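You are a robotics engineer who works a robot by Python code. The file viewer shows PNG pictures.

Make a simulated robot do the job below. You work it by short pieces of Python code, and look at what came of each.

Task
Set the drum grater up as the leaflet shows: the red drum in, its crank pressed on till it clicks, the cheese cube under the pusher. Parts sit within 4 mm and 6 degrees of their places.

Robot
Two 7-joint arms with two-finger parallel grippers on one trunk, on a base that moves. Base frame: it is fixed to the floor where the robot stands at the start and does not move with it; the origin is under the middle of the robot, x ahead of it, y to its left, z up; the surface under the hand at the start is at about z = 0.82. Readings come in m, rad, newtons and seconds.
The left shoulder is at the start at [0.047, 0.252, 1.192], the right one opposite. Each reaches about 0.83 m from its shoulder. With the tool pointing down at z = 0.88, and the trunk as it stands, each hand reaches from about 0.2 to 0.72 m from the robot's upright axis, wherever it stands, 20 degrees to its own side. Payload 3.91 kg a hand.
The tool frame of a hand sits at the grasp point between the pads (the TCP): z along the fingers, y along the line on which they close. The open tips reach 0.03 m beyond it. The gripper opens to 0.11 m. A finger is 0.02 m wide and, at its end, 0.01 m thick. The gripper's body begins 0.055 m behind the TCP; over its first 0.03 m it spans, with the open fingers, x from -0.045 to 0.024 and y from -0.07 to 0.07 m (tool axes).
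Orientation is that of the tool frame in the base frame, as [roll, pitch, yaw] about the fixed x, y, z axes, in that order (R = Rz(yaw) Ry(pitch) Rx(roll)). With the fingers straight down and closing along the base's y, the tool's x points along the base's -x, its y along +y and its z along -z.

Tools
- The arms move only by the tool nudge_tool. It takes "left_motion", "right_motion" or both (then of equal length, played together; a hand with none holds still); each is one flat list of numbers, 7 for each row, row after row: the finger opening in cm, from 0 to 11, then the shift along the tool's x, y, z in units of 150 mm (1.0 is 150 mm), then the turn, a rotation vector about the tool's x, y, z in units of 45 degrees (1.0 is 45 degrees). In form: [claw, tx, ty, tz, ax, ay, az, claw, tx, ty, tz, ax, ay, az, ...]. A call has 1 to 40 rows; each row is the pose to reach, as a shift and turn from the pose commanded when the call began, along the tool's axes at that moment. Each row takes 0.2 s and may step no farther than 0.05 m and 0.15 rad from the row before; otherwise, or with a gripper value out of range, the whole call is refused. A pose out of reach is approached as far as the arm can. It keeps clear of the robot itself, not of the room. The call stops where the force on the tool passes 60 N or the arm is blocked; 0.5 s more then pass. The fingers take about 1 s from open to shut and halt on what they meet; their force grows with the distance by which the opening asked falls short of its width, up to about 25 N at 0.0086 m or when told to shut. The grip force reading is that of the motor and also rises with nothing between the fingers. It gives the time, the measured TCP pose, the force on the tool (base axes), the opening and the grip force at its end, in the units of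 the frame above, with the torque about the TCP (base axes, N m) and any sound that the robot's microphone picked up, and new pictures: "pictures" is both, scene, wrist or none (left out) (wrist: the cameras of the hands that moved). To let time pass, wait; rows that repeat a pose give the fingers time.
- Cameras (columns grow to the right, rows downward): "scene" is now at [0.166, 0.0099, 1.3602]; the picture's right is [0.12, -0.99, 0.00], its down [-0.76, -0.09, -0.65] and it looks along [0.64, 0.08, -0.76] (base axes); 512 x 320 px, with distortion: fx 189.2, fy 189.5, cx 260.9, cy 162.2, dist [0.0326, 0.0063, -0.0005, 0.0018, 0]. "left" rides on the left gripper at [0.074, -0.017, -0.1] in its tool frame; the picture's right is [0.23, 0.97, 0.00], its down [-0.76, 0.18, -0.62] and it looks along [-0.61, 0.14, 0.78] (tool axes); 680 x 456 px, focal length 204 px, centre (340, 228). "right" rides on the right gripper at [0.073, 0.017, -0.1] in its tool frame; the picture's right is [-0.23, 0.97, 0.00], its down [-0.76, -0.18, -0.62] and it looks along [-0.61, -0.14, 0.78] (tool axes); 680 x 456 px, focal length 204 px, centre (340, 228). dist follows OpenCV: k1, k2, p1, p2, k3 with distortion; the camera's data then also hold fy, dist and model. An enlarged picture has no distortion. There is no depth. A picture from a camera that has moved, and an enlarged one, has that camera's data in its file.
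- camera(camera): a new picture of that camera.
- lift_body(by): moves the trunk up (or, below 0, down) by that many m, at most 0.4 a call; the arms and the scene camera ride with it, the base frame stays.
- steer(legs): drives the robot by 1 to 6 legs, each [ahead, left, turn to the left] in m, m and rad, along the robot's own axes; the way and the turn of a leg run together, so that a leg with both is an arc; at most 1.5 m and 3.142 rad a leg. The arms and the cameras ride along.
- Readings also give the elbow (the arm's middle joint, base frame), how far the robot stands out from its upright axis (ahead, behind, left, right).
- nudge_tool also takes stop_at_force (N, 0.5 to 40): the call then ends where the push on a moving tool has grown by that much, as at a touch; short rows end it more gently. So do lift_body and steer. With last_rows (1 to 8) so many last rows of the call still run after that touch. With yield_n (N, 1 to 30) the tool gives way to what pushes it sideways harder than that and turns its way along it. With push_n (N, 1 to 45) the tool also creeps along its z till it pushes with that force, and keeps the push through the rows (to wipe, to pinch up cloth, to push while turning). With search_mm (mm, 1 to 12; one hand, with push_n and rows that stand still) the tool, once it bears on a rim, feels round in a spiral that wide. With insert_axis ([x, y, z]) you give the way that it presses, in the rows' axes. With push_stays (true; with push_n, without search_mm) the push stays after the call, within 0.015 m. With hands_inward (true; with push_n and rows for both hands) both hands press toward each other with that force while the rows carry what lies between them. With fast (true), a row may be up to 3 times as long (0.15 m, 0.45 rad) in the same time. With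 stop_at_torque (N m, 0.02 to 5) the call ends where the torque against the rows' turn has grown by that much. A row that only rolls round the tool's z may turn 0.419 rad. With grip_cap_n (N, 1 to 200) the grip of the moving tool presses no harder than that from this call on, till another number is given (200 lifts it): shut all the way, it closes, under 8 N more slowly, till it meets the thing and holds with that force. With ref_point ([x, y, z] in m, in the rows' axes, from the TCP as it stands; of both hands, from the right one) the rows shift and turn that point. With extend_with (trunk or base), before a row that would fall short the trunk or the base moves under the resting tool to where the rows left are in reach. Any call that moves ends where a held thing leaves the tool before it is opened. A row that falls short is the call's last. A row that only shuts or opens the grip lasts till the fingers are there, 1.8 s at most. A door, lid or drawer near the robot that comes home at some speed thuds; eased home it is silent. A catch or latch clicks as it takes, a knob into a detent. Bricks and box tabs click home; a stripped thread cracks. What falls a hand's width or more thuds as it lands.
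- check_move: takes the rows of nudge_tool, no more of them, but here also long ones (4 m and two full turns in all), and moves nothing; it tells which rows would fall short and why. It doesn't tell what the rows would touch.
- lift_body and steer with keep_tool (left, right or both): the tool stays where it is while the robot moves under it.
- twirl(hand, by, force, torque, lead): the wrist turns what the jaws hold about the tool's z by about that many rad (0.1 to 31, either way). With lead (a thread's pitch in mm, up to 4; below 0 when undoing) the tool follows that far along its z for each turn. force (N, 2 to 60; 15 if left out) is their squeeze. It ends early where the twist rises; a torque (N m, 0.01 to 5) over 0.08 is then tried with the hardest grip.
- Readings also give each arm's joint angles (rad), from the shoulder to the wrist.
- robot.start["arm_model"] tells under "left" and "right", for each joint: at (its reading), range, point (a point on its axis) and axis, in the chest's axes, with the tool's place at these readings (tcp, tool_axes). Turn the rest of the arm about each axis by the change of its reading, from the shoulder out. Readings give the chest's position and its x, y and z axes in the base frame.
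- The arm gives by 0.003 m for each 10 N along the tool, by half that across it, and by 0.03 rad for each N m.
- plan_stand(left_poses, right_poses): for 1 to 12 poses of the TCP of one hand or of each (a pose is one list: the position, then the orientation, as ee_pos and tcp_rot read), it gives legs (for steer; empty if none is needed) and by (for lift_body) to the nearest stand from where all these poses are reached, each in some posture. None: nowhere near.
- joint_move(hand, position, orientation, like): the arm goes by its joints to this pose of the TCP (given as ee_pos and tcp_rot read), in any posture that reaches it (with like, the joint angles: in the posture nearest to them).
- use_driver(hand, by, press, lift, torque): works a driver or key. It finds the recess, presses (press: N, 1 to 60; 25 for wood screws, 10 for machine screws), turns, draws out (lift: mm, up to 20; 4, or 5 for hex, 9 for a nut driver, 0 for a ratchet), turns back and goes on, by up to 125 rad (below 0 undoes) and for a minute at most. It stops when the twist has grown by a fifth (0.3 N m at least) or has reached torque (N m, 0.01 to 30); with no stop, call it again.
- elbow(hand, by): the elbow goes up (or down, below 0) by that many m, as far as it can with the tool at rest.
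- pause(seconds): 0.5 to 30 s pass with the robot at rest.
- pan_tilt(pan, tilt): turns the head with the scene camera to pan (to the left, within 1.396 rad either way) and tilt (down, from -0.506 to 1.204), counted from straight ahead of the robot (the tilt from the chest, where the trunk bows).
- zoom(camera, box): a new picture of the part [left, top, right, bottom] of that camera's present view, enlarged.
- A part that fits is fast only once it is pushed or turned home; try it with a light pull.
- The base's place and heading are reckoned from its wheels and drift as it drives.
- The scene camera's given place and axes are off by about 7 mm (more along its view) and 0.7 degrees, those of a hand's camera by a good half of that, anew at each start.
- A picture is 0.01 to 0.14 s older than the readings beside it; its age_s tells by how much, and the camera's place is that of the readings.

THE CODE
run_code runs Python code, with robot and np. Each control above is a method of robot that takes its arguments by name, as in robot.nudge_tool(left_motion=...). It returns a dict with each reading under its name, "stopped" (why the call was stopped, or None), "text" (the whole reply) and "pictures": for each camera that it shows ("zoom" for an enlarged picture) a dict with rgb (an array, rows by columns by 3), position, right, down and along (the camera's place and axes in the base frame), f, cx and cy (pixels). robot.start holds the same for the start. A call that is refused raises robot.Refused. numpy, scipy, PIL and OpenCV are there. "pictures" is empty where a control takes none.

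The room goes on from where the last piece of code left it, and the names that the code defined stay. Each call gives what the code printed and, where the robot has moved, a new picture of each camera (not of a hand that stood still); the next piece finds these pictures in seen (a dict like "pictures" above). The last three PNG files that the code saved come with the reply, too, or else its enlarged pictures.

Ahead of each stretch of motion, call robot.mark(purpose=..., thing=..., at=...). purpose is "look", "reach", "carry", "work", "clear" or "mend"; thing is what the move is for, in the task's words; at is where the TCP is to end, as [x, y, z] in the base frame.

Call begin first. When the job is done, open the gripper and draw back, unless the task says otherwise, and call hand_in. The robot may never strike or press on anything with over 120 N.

Request:
begin()

```text
The code runs in /workdir/runs/start0.
clock: 0.0
left_ee_pos: [0.3844, 0.1967, 1.1913]
left_tcp_rot: [3.141, -0.001, -3.139]
left_contact_force: [0.4, -0.2, -0.2]
left_wrist_torque: [0.03, -0.02, 0.06]
left_opening: 0.1097
left_finger_force: 0.1
left_joint angles: [2.281, 0.803, -1.375, 2.023, 2.0, -1.852, 1.307]
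left_elbow: [0.2807, 0.4687, 1.2865]
right_ee_pos: [0.4241, -0.0854, 1.1769]
right_tcp_rot: [-3.141, 0.0, -3.141]
right_contact_force: [-0.8, -0.5, 0.5]
right_wrist_torque: [-0.02, 0.0, 0.01]
right_opening: 0.11
right_finger_force: 0.1
right_joint angles: [2.091, 0.426, -1.227, 1.791, -1.325, 1.932, -1.707]
right_elbow: [0.3541, -0.3651, 1.2534]
trunk travel left (down, up): [-0.45, 0.064]
robot x, y, heading: [0.0026, -0.0008, -0.003]
stands out: [0.471, 0.28, 0.54, 0.433]
chest position: [0.027, 0.0002, 1.1994]
chest axes: [[0.936, 0.0, -0.352], [0.0, 1.0, 0.0], [0.352, 0.0, 0.936]]
head pan, tilt: [0.12, 0.869]
at 0 s; pictures: scene, right, left
```

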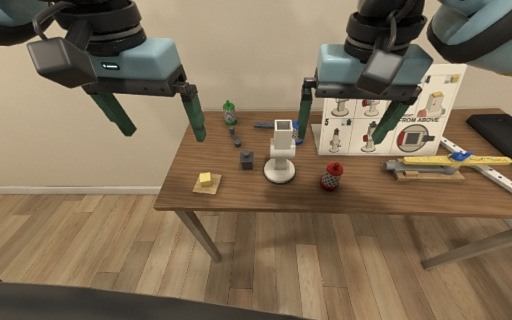

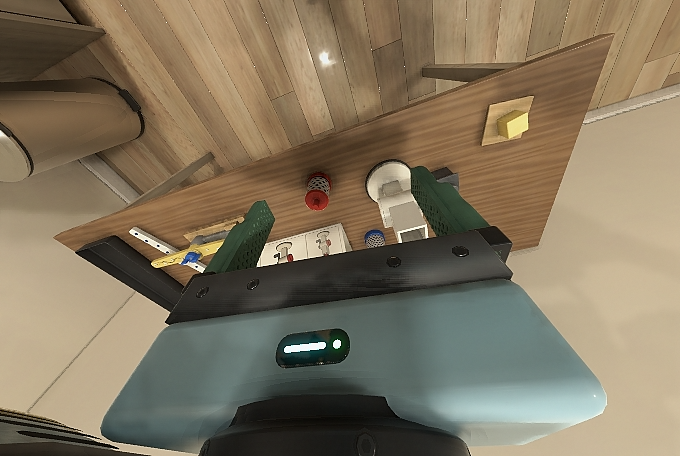

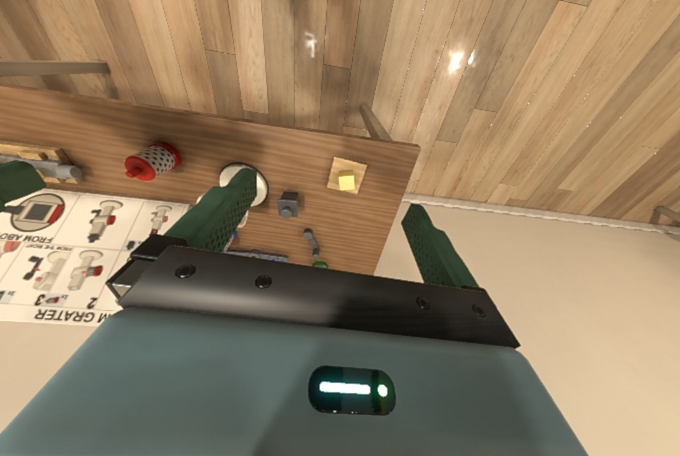

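```python
from PIL import Image
import os
print(os.getcwd())
print(robot.start.keys())
def save(p,name):
    Image.fromarray(p['rgb']).save(name)
r=robot.zoom(camera='scene',box=[305,55,475,165]); save(r['pictures']['zoom'],'z1.png'); print(r['pictures']['zoom']['rgb'].shape)
r=robot.zoom(camera='scene',box=[185,90,355,205]); save(r['pictures']['zoom'],'z2.png')
r=robot.zoom(camera='left',box=[0,180,200,330]); Image.fromarray(r['pictures']['zoom']['rgb'][::-1,::-1]).save('z3.png')
print({k:v for k,v in robot.start['pictures']['scene'].items() if k!='rgb'})
print(robot.start['arm_model'])
```

```text
/workdir/runs/start0
dict_keys(['stopped', 'text', 'clock', 'left_ee_pos', 'left_tcp_rot', 'left_contact_force', 'left_wrist_torque', 'left_opening', 'left_finger_force', 'left_joint angles', 'left_elbow', 'right_ee_pos', 'right_tcp_rot', 'right_contact_force', 'right_wrist_torque', 'right_opening', 'right_finger_force', 'right_joint angles', 'right_elbow', 'trunk travel left (down, up)', 'robot x, y, heading', 'stands out', 'chest position', 'chest axes', 'head pan, tilt', 'pictures', 'arm_model'])
(320, 512, 3)
{'position': array([0.166 , 0.0099, 1.3602]), 'right': array([ 0.12  , -0.9928,  0.    ]), 'down': array([-0.7578, -0.0916, -0.646 ]), 'along': array([ 0.6413,  0.0775, -0.7633]), 'f': 189.2, 'cx': 260.9, 'cy': 162.2, 'fy': 189.5, 'dist': array([ 0.0326,  0.0063, -0.0005,  0.0018,  0.    ]), 'model': 'radial', 'age_s': 0.043}
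{'left': {'at': [2.28027, 0.80338, -1.37445, 2.02231, 2.00015, -1.85267, 1.30655], 'range': [[-1.15192, 2.96706], [-0.40143, 2.56563], [-2.56563, 2.56563], [0.03491, 2.51327], [-2.86234, 2.86234], [-2.00713, 2.00713], [-3.00197, 3.00197]], 'point': [[0.02, 0.182, 0.0], [0.02, 0.252, 0.0], [0.0726, 0.3239, 0.0452], [0.2075, 0.4711, 0.1688], [0.2407, 0.3905, 0.2233], [0.2694, 0.1969, 0.2963], [0.2888, 0.1969, 0.2449]], 'axis': [[0.0, -1.0, 0.0], [-0.6515, 0.0, 0.7587], [-0.5267, -0.7197, -0.4523], [0.7455, -0.1354, -0.6526], [-0.1377, 0.9267, -0.3497], [-0.9033, -0.2624, -0.3395], [-0.3521, 0.0007, 0.936]], 'slides': [False, False, False, False, False, False, False], 'tcp': [0.3363, 0.1968, 0.1185], 'tool_axes': [[-0.936, -0.0012, -0.3521], [-0.0008, 1.0, -0.0011], [0.3521, -0.0007, -0.936]]}, 'right': {'at': [2.0909, 0.42638, -1.22749, 1.79071, -1.32453, 1.93173, -1.70623], 'range': [[-1.15192, 2.96706], [-0.40143, 2.56563], [-2.56563, 2.56563], [0.03491, 2.51327], [-2.86234, 2.86234], [-2.00713, 2.00713], [-3.00197, 3.00197]], 'point': [[0.02, -0.182, 0.0], [0.02, -0.252, 0.0], [0.0989, -0.2933, 0.0452], [0.288, -0.3639, 0.1652], [0.3117, -0.2793, 0.2185], [0.3105, -0.0857, 0.2969], [0.3299, -0.0857, 0.2454]], 'axis': [[0.0, -1.0, 0.0], [0.497, 0.0, -0.8677], [0.79, -0.4136, 0.4525], [-0.5888, -0.3065, 0.7479], [-0.0058, 0.9269, 0.3752], [-0.9274, 0.1353, -0.3487], [0.3519, 0.0002, -0.936]], 'slides': [False, False, False, False, False, False, False], 'tcp': [0.3774, -0.0856, 0.119], 'tool_axes': [[-0.936, 0.0003, -0.3519], [0.0003, 1.0, 0.0003], [0.3519, 0.0002, -0.936]]}}
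at 0 s; pictures: z1.png, z2.png, z3.png
```

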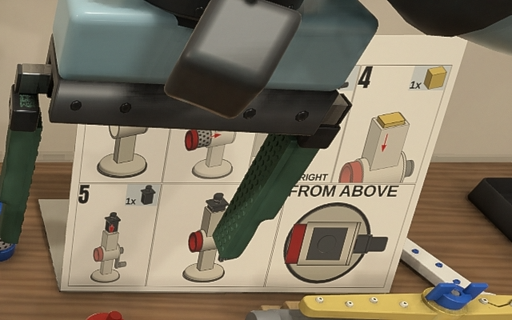

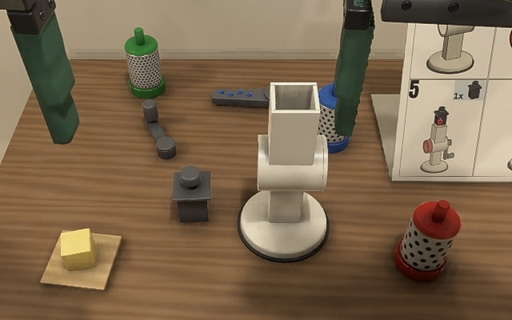

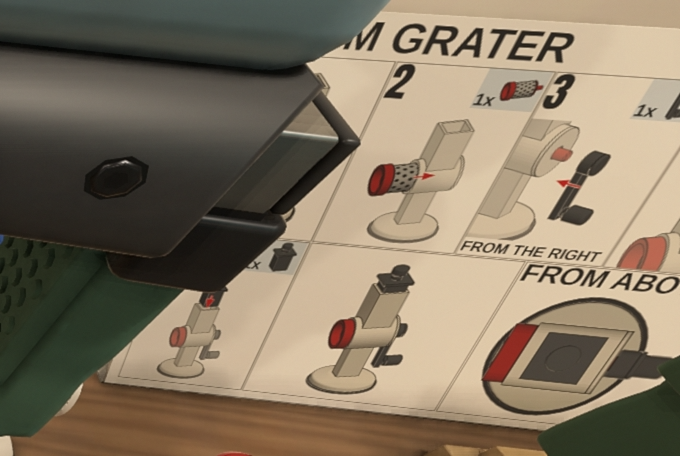

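```python
def zz(cam,box,name,flip=False,scale=1):
    r=robot.zoom(camera=cam,box=box); p=r['pictures']['zoom']
    a=p['rgb'][::-1,::-1] if flip else p['rgb']
    im=Image.fromarray(np.ascontiguousarray(a))
    if scale!=1: im=im.resize((int(im.width*scale),int(im.height*scale)),Image.LANCZOS)
    im.save(name); return p
p=zz('left',[0,240,114,316],'z1.png',True,1.5)
p=zz('left',[70,190,184,266],'z2.png',True,1.5)
p=zz('left',[0,180,114,256],'z3.png',True,1.5)
```

```text
at 0 s; pictures: z1.png, z2.png, z3.png
```

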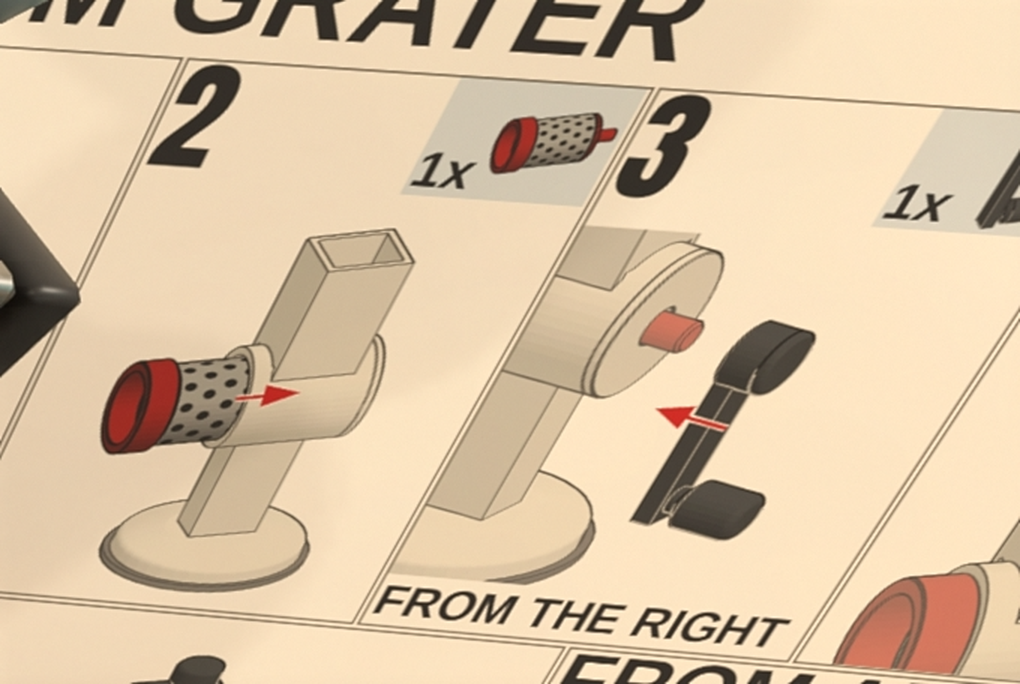

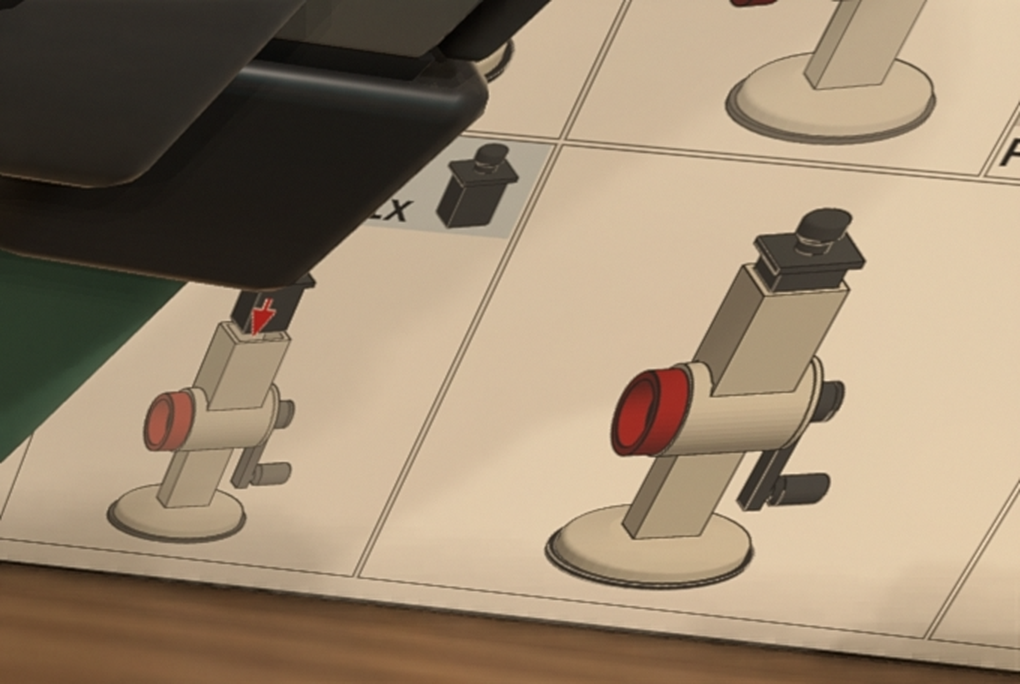

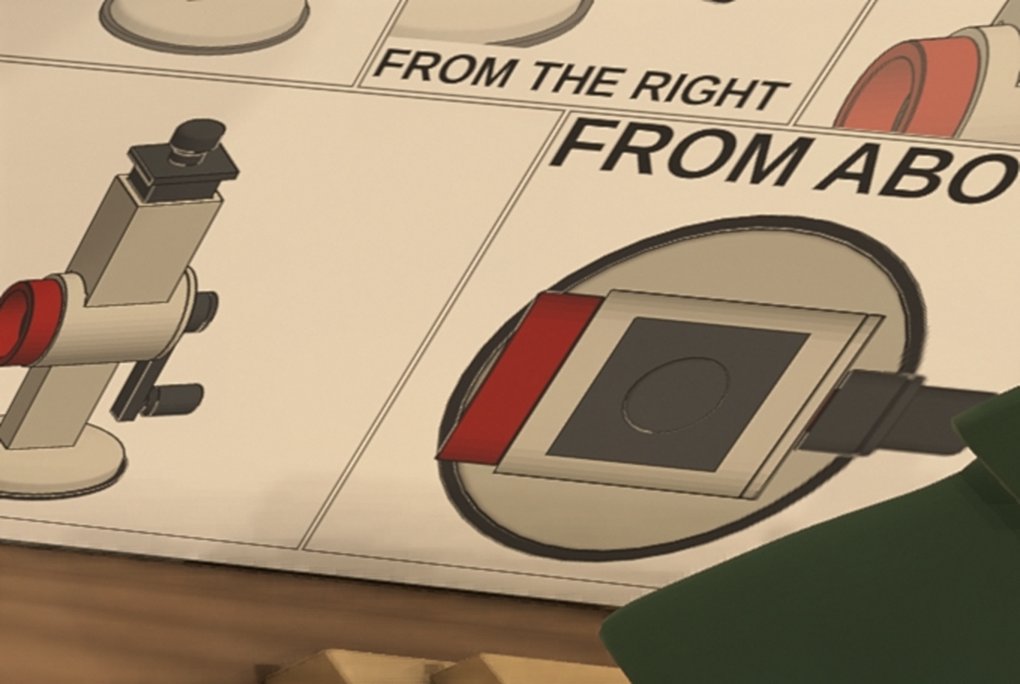

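```python
p=zz('scene',[240,110,326,190],'z1.png',False,2)
p=zz('scene',[190,105,276,200],'z2.png',False,2)
p=zz('right',[290,145,450,260],'z3.png',True,1.5)
```

```text
at 0 s; pictures: z1.png, z2.png, z3.png
```

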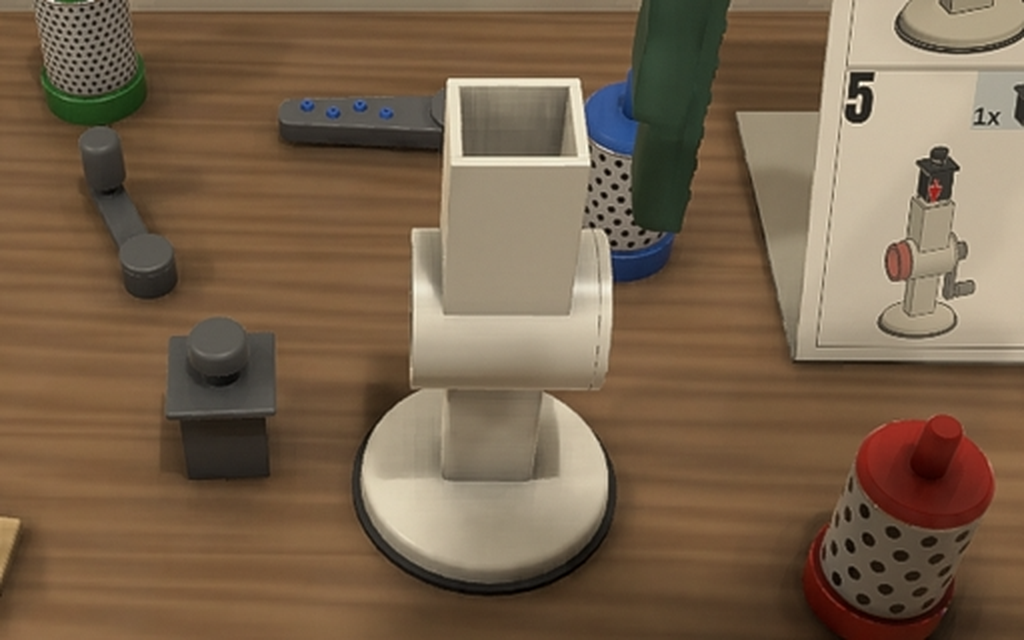

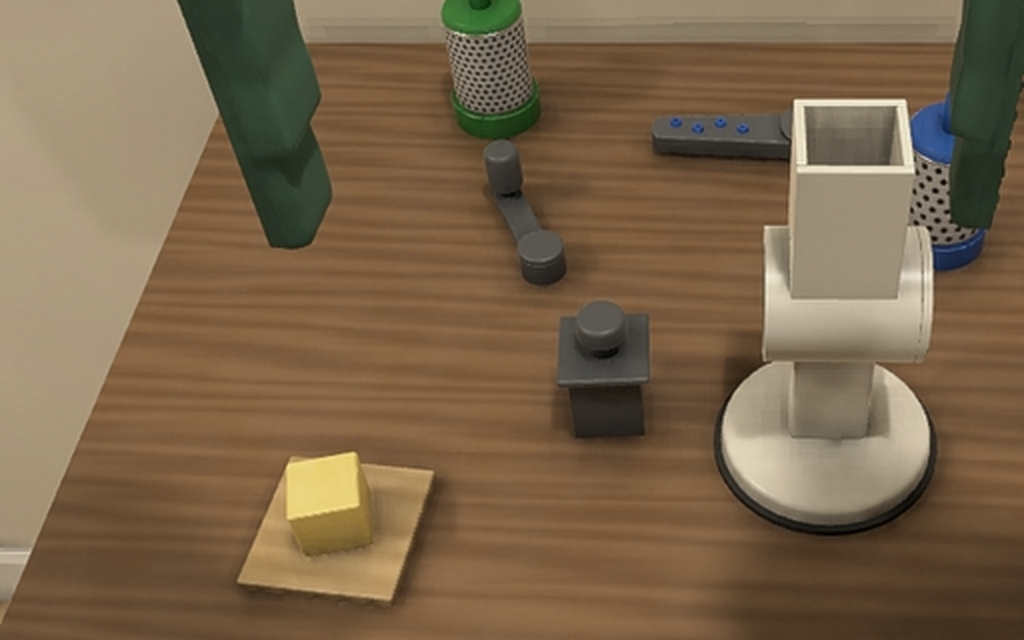

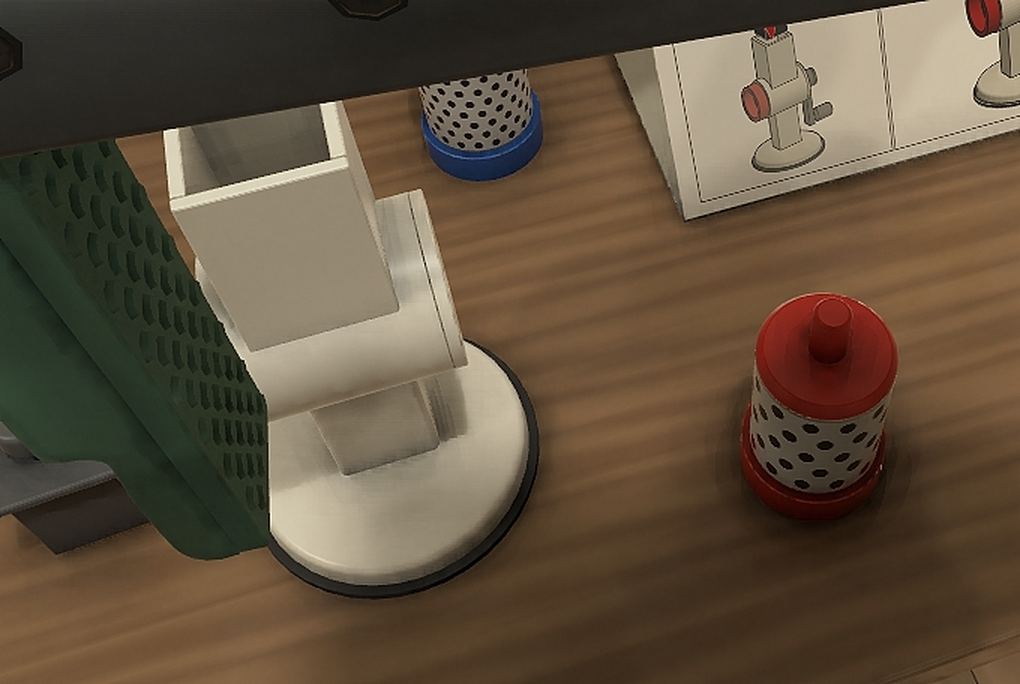

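```python
import cv2
from scipy.spatial.transform import Rotation as Rot
from scipy.optimize import least_squares
np.set_printoptions(precision=4,suppress=True,linewidth=150)
def ray(p,u,v):
    fy=p.get('fy',p['f'])
    if 'dist' in p and p['dist'] is not None and np.any(p['dist']):
        K=np.array([[p['f'],0,p['cx']],[0,fy,p['cy']],[0,0,1]])
        x,y=cv2.undistortPoints(np.array([[[u,v]]],float),K,np.array(p['dist']))[0,0]
    else:
        x,y=(u-p['cx'])/p['f'],(v-p['cy'])/fy
    d=np.array(p['right'])*x+np.array(p['down'])*y+np.array(p['along'])
    return np.array(p['position']),d/np.linalg.norm(d)
def onz(p,u,v,z):
    o,d=ray(p,u,v); return o+d*(z-o[2])/d[2]
def proj(p,X):
    X=np.atleast_2d(X)-p['position']
    x=X@p['right'];y=X@p['down'];z=X@p['along']
    x=x/z;y=y/z
    if 'dist' in p and p['dist'] is not None and np.any(p['dist']):
        k1,k2,p1,p2,k3=p['dist'];r2=x*x+y*y;s=1+k1*r2+k2*r2*r2+k3*r2**3
        x,y=x*s+2*p1*x*y+p2*(r2+2*x*x),y*s+p1*(r2+2*y*y)+2*p2*x*y
    return np.c_[x*p['f']+p['cx'],y*p.get('fy',p['f'])+p['cy']]
def tri(*obs):
    A=np.zeros((3,3));b=np.zeros(3);rs=[]
    for p,u,v in obs:
        o,d=ray(p,u,v);M=np.eye(3)-np.outer(d,d);A+=M;b+=M@o;rs.append((o,M))
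    X=np.linalg.solve(A,b)
    return X,[round(float(np.linalg.norm(M@(X-o))),4) for o,M in rs]
pS1=zz('scene',[240,110,350,195],'z1.png',False,2)
pS2=zz('scene',[185,105,295,200],'z2.png',False,2)
pL1=zz('left',[270,140,400,270],'z3.png',False,1.5)
for p in (pS1,pS2,pL1): print({k:v for k,v in p.items() if k!='rgb'},p['rgb'].shape)
```

```text
{'position': array([0.166 , 0.0099, 1.3602]), 'right': array([ 0.12  , -0.9928,  0.    ]), 'down': array([-0.7578, -0.0916, -0.646 ]), 'along': array([ 0.6413,  0.0775, -0.7633]), 'f': 714.5, 'cx': 128.7, 'cy': 196.1, 'age_s': 0.043} (320, 512, 3)
{'position': array([0.166 , 0.0099, 1.3602]), 'right': array([ 0.12  , -0.9928,  0.    ]), 'down': array([-0.7578, -0.0916, -0.646 ]), 'along': array([ 0.6413,  0.0775, -0.7633]), 'f': 640.2, 'cx': 326.4, 'cy': 192.4, 'age_s': 0.043} (320, 512, 3)
{'position': array([0.312 , 0.1803, 1.293 ]), 'right': array([-0.2281,  0.9737, -0.0005]), 'down': array([0.7615, 0.1787, 0.6231]), 'along': array([ 0.6068,  0.1417, -0.7821]), 'f': 716.9, 'cx': 357.5, 'cy': 308.7, 'age_s': 0.035} (456, 680, 3)
at 0 s; pictures: z1.png, z2.png, z3.png
```

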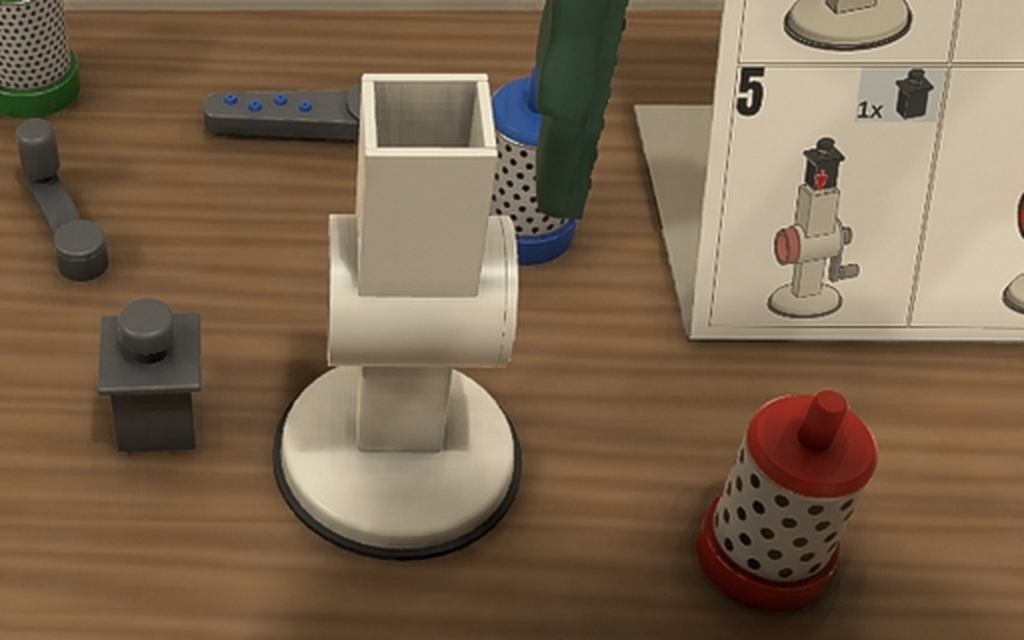

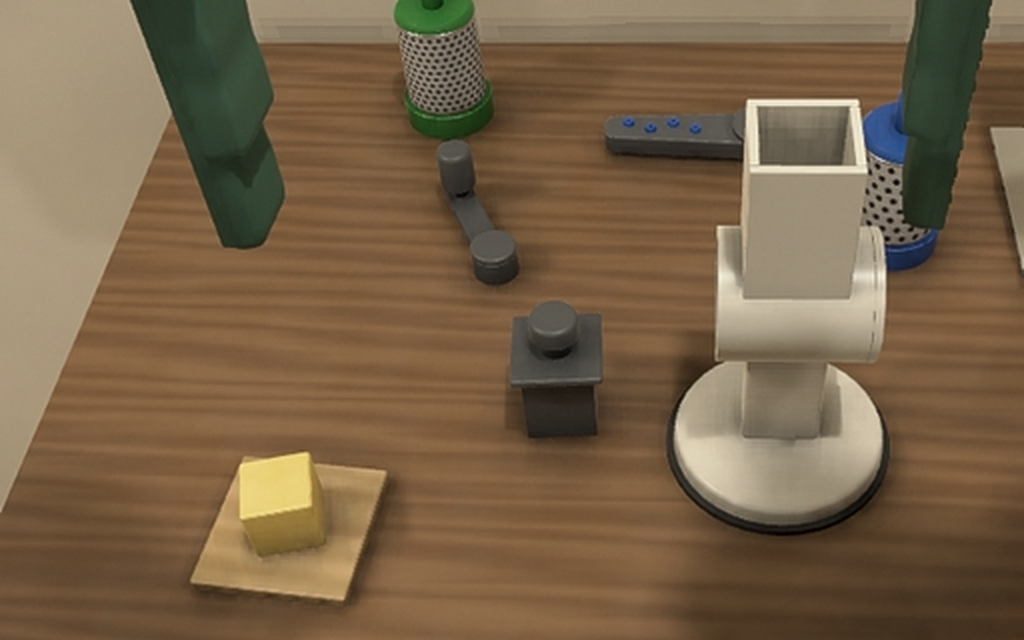

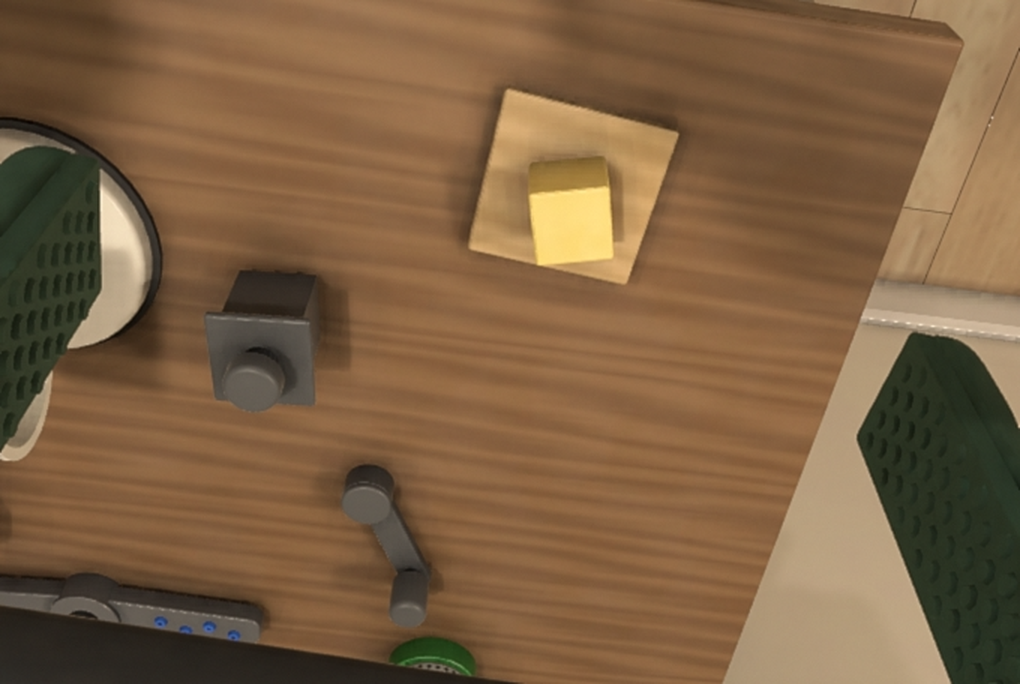

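```python
def P(p,u,v,s): return (p,(u+.5)/s-.5,(v+.5)/s-.5)
pR1=zz('right',[290,140,450,260],'z1.png',False,1.5)
pL2=zz('left',[110,120,280,230],'z2.png',False,1.5)
print('cheese board corners')
for a,b in [((192,581),(679,132)),((345,599),(507,89)),((387,471),(469,247))]:
    print(tri(P(pS2,*a,2),P(pL1,*b,1.5)))
print('cheese top')
for a,b in [((244,517),(610,187)),((319,509),(529,194)),((309,453),(537,265)),((239,461),(613,258))]:
    print(tri(P(pS2,*a,2),P(pL1,*b,1.5)))
print('pusher')
for a,b in [((510,381),(310,319)),((602,379),(205,314)),((553,320),(251,384)),((529,435),(317,275)),((597,433),(240,271))]:
    print(tri(P(pS2,*a,2),P(pL1,*b,1.5)))
print('crank')
for a,b in [((494,246),(367,503)),((453,151),(407,612))]:
    print(tri(P(pS2,*a,2),P(pL1,*b,1.5)))
```

```text
cheese board corners
(array([0.493 , 0.295 , 0.7763]), [0.0004, 0.0004])
(array([0.4874, 0.2078, 0.7861]), [0.0013, 0.0013])
(array([0.5703, 0.2063, 0.7874]), [0.0025, 0.0025])
cheese top
(array([0.5124, 0.2633, 0.8139]), [0.0008, 0.0008])
(array([0.5254, 0.2276, 0.81  ]), [0.0018, 0.0018])
(array([0.5556, 0.2395, 0.8186]), [0.0031, 0.0031])
(array([0.5437, 0.2741, 0.8202]), [0.002, 0.002])
pusher
(array([0.5938, 0.1365, 0.8473]), [0.0025, 0.0025])
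(array([0.6006, 0.0882, 0.8489]), [0.0032, 0.0032])
(array([0.6181, 0.1159, 0.8727]), [0.0036, 0.0036])
(array([0.6018, 0.1319, 0.7917]), [0.0026, 0.0026])
(array([0.606 , 0.0934, 0.7949]), [0.0032, 0.0032])
crank
(array([0.7378, 0.1782, 0.806 ]), [0.0037, 0.0037])
(array([0.7937, 0.2136, 0.8339]), [0.0044, 0.0044])
at 0 s; pictures: z1.png, z2.png
```

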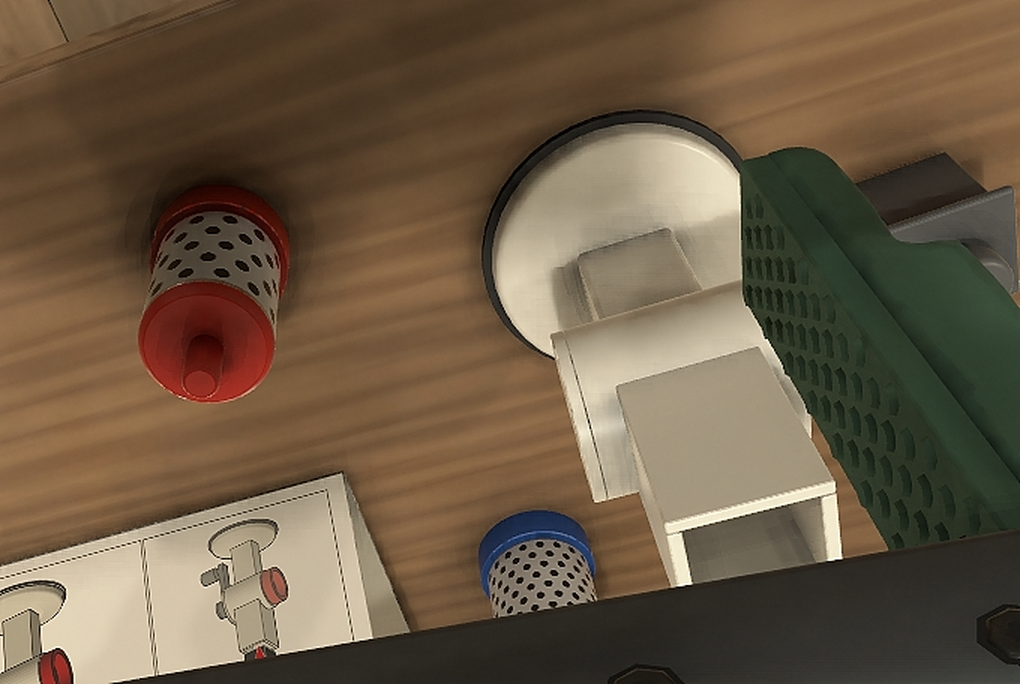

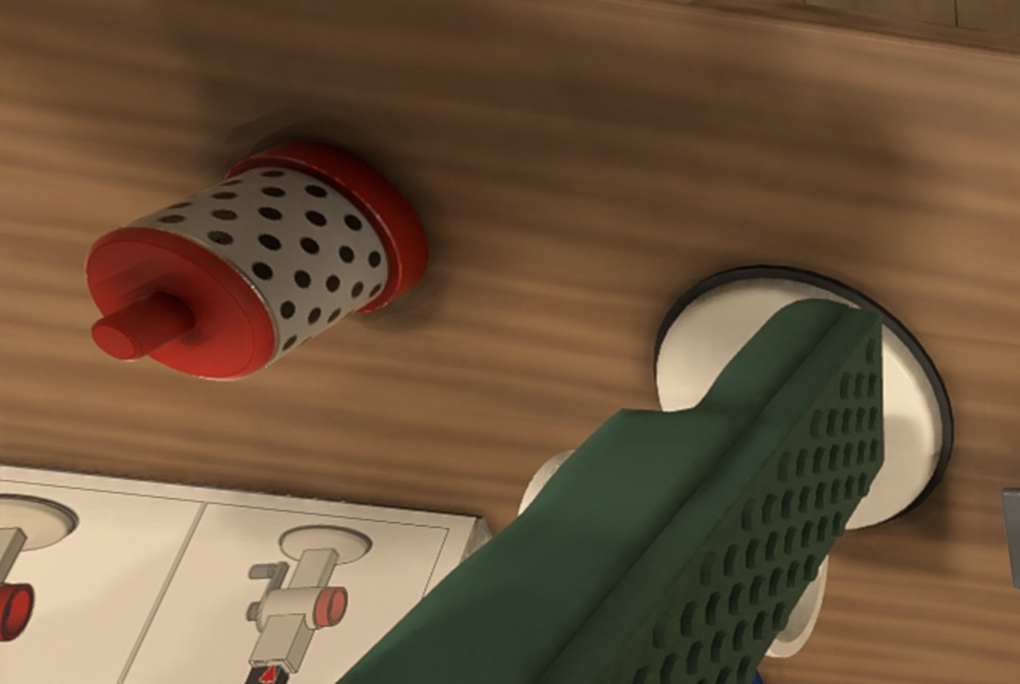

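```python
OBS=[]  # (cam, pic, u, v, id)
def strip(p): return {k:v for k,v in p.items() if k!='rgb'}
def add(cam,p,s,d):
    for k,(u,v) in d.items(): OBS.append((cam,strip(p),(u+.5)/s-.5,(v+.5)/s-.5,k))
add('scene',pS2,2,dict(b1=(192,581),b2=(345,599),b3=(387,471),c1=(244,517),c2=(319,509),c3=(309,453),c4=(239,461),pu1=(510,381),pu2=(602,379),puk=(553,320),pb1=(529,435),pb2=(597,433),hub=(494,246),knob=(453,151)))
add('left',pL1,1.5,dict(b1=(679,132),b2=(507,89),b3=(469,247),c1=(610,187),c2=(529,194),c3=(537,265),c4=(613,258),pu1=(310,319),pu2=(205,314),puk=(251,384),pb1=(317,275),pb2=(240,271),hub=(367,503),knob=(407,612)))
add('scene',pS1,2,dict(sp=(830,403),ch1=(359,150),ch2=(496,150),cb1=(361,295),cb2=(477,294),lf=(692,339),co1=(358,450),co2=(444,450)))
add('right',pR1,1.5,dict(sp=(200,383),ch1=(836,483),ch2=(665,524),cb1=(759,347),cb2=(616,386),lf=(343,473),co1=(668,228),co2=(579,256),pb2=(945,153),pu2=(1012,188)))
add('left',pL2,1.5,dict(sp=(117,341),lf=(478,516)))
OBS=[o for o in OBS if not (o[0]=='right' and o[4] in('pb2','pu2'))]
CAL={c:np.zeros(6) for c in('scene','left','right')}
def corr(p,c):
    c=CAL[c] if isinstance(c,str) else c
    R=np.c_[p['right'],p['down'],p['along']]
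    R2=R@Rot.from_rotvec(c[3:]).as_matrix()
    q=dict(p);q['position']=p['position']+R@c[:3];q['right'],q['down'],q['along']=R2.T
    return q
def BA(extra=None,verbose=True):
    ids=sorted({o[4] for o in OBS}); ids=[i for i in ids if sum(o[4]==i for o in OBS)>1]
    X0=np.array([tri(*[(corr(o[1],o[0]),o[2],o[3]) for o in OBS if o[4]==i])[0] for i in ids])
    cams=['scene','left','right']; obs=[o for o in OBS if o[4] in ids]
    sig=np.array([[.004,.004,.006,.007,.007,.007],[.0025,.0025,.003,.004,.004,.004],[.0025,.0025,.003,.004,.004,.004]])
    def f(x):
        C=x[:18].reshape(3,6);X=dict(zip(ids,x[18:].reshape(-1,3)));r=[(C/sig).ravel()]
        for c,p,u,v,k in obs:
            r.append((proj(corr(p,C[cams.index(c)]),X[k])[0]-[u,v])/1.0)
        if extra: r.append(np.array(extra(X)))
        return np.concatenate(r)
    s=least_squares(f,np.r_[np.concatenate([CAL[c] for c in cams]),X0.ravel()],loss='soft_l1',f_scale=2,x_scale='jac')
    for i,c in enumerate(cams): CAL[c]=s.x[6*i:6*i+6]
    X=dict(zip(ids,s.x[18:].reshape(-1,3)))
    if verbose:
        print(CAL)
        res=f(s.x)[18:18+2*len(obs)].reshape(-1,2)
        for i in ids: print(i,X[i],[(o[0][0],round(float(np.linalg.norm(r)),1)) for o,r in zip(obs,res) if o[4]==i])
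    return X
def ex(X):
    e=[]
    for a,b in [('b1','b2'),('b2','b3'),('c1','c2'),('c2','c3'),('c3','c4'),('pu1','pu2'),('pb1','pb2'),('ch1','ch2'),('cb1','cb2'),('co1','co2')]: e.append((X[a][2]-X[b][2])/.001)
    e.append((X['pb1'][2]-X['lf'][2])/.002)
    e+=list((X['ch1']-X['cb1'])[:2]/.001)+list((X['ch2']-X['cb2'])[:2]/.001)
    return e
X=BA(ex)
```

```text
{'scene': array([ 0.0024, -0.0018, -0.0008,  0.0046, -0.0092,  0.0064]), 'left': array([ 0.0005, -0.0026,  0.0045, -0.0004,  0.0029,  0.0003]), 'right': array([ 0.0003,  0.0017, -0.0042,  0.0014, -0.0024,  0.0009])}
b1 [0.4817 0.2888 0.8063] [('s', 0.8), ('l', 0.5)]
b2 [0.4803 0.2078 0.8064] [('s', 0.2), ('l', 0.1)]
b3 [0.5607 0.2065 0.8065] [('s', 0.5), ('l', 0.4)]
c1 [0.5015 0.2596 0.8385] [('s', 0.9), ('l', 0.6)]
c2 [0.5123 0.2251 0.8385] [('s', 1.7), ('l', 0.9)]
c3 [0.5454 0.2376 0.839 ] [('s', 1.3), ('l', 0.9)]
c4 [0.5343 0.2711 0.8394] [('s', 1.5), ('l', 0.8)]
cb1 [0.5774 0.0211 0.945 ] [('s', 1.5), ('r', 0.3)]
cb2 [ 0.582  -0.0265  0.9452] [('s', 0.4), ('r', 0.1)]
ch1 [0.5775 0.0223 1.0197] [('s', 2.4), ('r', 0.5)]
ch2 [ 0.5819 -0.026   1.0198] [('s', 0.9), ('r', 0.5)]
co1 [0.5893 0.0163 0.8277] [('s', 1.0), ('r', 0.6)]
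co2 [ 0.5935 -0.0222  0.8279] [('s', 1.1), ('r', 0.7)]
hub [0.723  0.1796 0.8235] [('s', 0.2), ('l', 0.1)]
knob [0.7769 0.2137 0.8508] [('s', 0.0), ('l', 0.0)]
lf [ 0.6959 -0.1496  0.81  ] [('s', 0.6), ('r', 0.9), ('l', 0.8)]
pb1 [0.5919 0.135  0.8092] [('s', 0.4), ('l', 0.3)]
pb2 [0.5981 0.0977 0.8091] [('s', 0.5), ('l', 0.3)]
pu1 [0.5861 0.1393 0.8597] [('s', 0.6), ('l', 0.4)]
pu2 [0.5941 0.0922 0.8597] [('s', 0.3), ('l', 0.2)]
puk [0.611  0.119  0.8832] [('s', 0.3), ('l', 0.2)]
sp [ 0.5644 -0.1724  0.9179] [('s', 1.0), ('r', 0.2), ('l', 0.6)]
at 0 s; pictures: none, as the robot has not moved
```

```python
from PIL import ImageDraw
def circ(c,ax,r,n=64):
    ax=np.array(ax,float);ax/=np.linalg.norm(ax)
    u=np.cross(ax,[0,0,1.]) if abs(ax[2])<.9 else np.cross(ax,[1.,0,0]);u/=np.linalg.norm(u);v=np.cross(ax,u)
    t=np.linspace(0,2*np.pi,n+1)[:,None]
    return np.array(c)+r*(np.cos(t)*u+np.sin(t)*v)
def overlay(p,cam,curves,name,s=2,col=(0,255,255)):
    im=Image.fromarray(p['rgb']);im=im.resize((int(im.width*s),int(im.height*s)),Image.LANCZOS);d=ImageDraw.Draw(im);q=corr(p,cam)
    for c in curves:
        uv=(proj(q,c)+.5)*s-.5
        if len(uv)==1: d.ellipse([uv[0,0]-2,uv[0,1]-2,uv[0,0]+2,uv[0,1]+2],outline=col)
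        else: d.line([tuple(x) for x in uv],fill=col,width=1)
    im.save(name)
ZT=0.808
D=np.array([0.5644,-0.1724,ZT]);Z=np.array([0,0,1.])
a=np.array([-0.092,0.996,0]);fw=np.array([0.996,0.092,0])
G=np.array([0.5797,-0.0019,0])+0.024*fw
def model(zax=0.925,rh=0.032,l1=0.037,l2=0.04):
    c=[circ(D,Z,.030),circ(D+Z*.016,Z,.030),circ(D+Z*.086,Z,.026),circ(D+Z*.11,Z,.007),circ(D+Z*.086,Z,.007)]
    c+=[circ(G+Z*zax+a*l1,a,rh),circ(G+Z*zax-a*l2,a,rh),circ(G+Z*ZT,Z,.06)]
    c+=[np.array([G+Z*1.0198+.024*(i*a+j*fw) for i,j in[(1,1),(1,-1),(-1,-1),(-1,1),(1,1)]])]
    return c
overlay(pS1,'scene',model(),'z1.png',2);overlay(pR1,'right',model(),'z2.png',1.5);overlay(pL2,'left',model(),'z3.png',1.5)
s0=corr(robot.start['pictures']['scene'],'scene')
for uv in [(155,208),(300,211),(500,216),(192,113),(500,109),(222,260)]: print(uv,onz(s0,*uv,ZT))
print(onz(s0,218,260,0))
```

```text
(155, 208) [0.4081 0.3836 0.808 ]
(300, 211) [ 0.4501 -0.0751  0.808 ]
(500, 216) [ 0.5094 -0.6419  0.808 ]
(192, 113) [0.9151 0.4488 0.808 ]
(500, 109) [ 1.0725 -0.9709  0.808 ]
(222, 260) [0.2852 0.1328 0.808 ]
[0.4545 0.3415 0.    ]
at 0 s; pictures: z1.png, z2.png, z3.png
```

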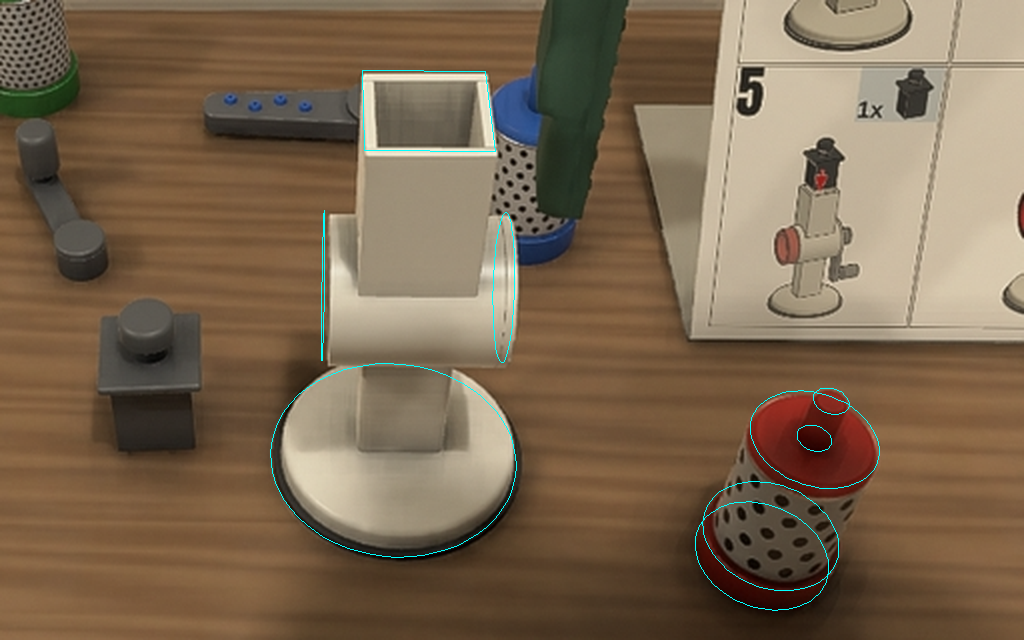

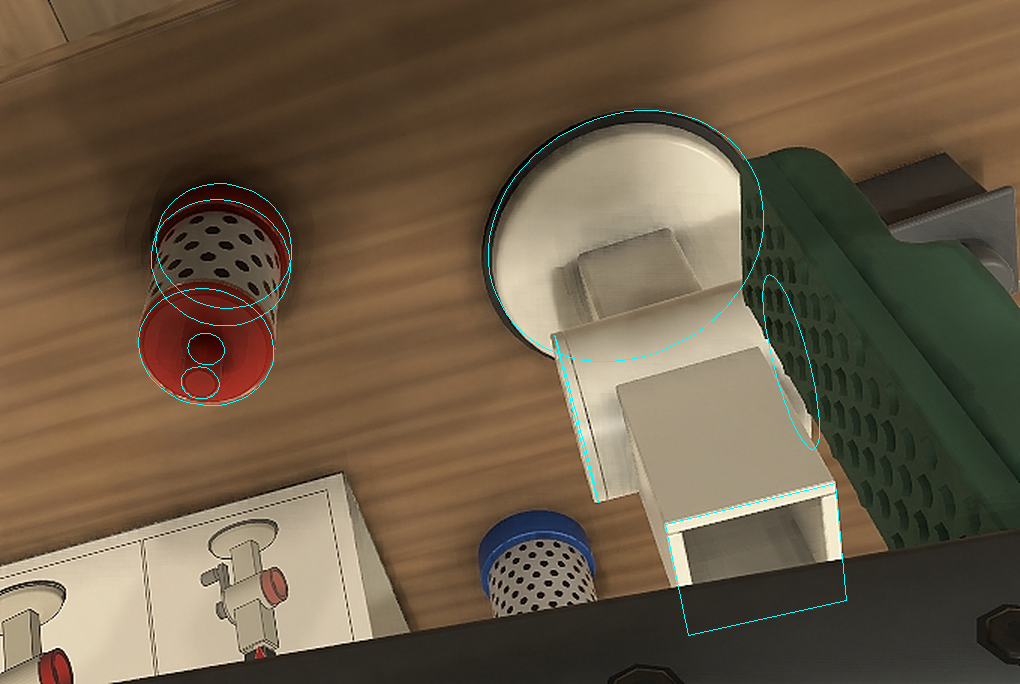

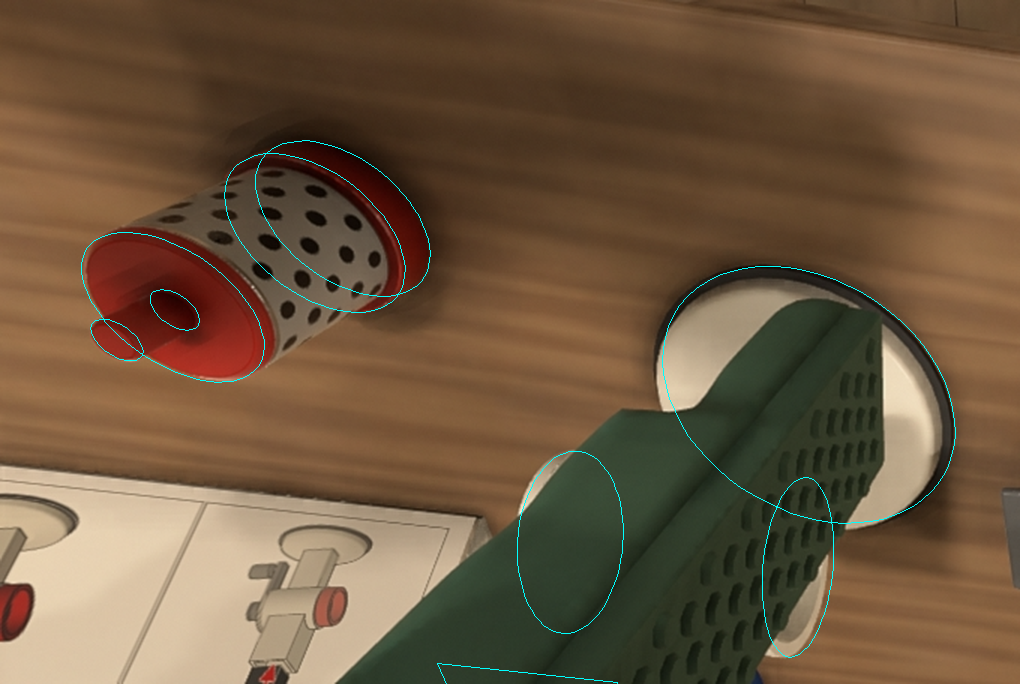

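```python
def nrm(v): v=np.array(v,float); return v/np.linalg.norm(v)
def RZX(z,x):
    z=nrm(z);x=np.array(x,float);x=nrm(x-z*(x@z));return np.c_[x,np.cross(z,x),z]
def down(yaw): return RZX(-Z,[-np.cos(yaw),-np.sin(yaw),0])
def pose(p,R): return [float(v) for v in list(p)+list(Rot.from_matrix(R).as_euler('xyz'))]
rad=np.radians
e=nrm([0.054,0.034,0]);H=np.array([0.723,0.1796,0.84])
A=G+Z*0.924
RL=RZX(-a*np.cos(rad(20))-Z*np.sin(rad(20)),Z)
Lp=[pose(A+a*.07,RL),pose(A+a*.18,RL),pose([.523,.248,.85],down(rad(18))),pose(G+Z*1.06,down(rad(5))),pose([.611,.119,.89],down(rad(9)))]
Rp=[pose(D+Z*.075,down(0)),pose(H,RZX(-Z,-e)),pose(A-a*.08,RZX(a,Z)),pose(A-a*.12,RZX(a,Z))]
print(robot.plan_stand(left_poses=Lp,right_poses=Rp)['text'])
print(robot.plan_stand(left_poses=Lp,right_poses=[Rp[0]]+Rp[2:])['text'])
print(robot.plan_stand(right_poses=[Rp[1]])['text'])
print(robot.plan_stand(right_poses=[pose(H,RZX(-Z*np.cos(rad(12))+e*np.sin(rad(12)),-e))])['text'])
```

```text
solution.py:74: UserWarning: Gimbal lock detected. Setting third angle to zero since it is not possible to uniquely determine all angles.
legs: None
by: None
legs: [[0.075, -0.075, 0.0]]
by: -0.1
legs: [[0.15, 0.15, 0.0], [0.0, 0.0, 0.262]]
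by: -0.1
legs: [[0.15, 0.225, 0.0]]
by: -0.1
at 0 s; pictures: scene
```

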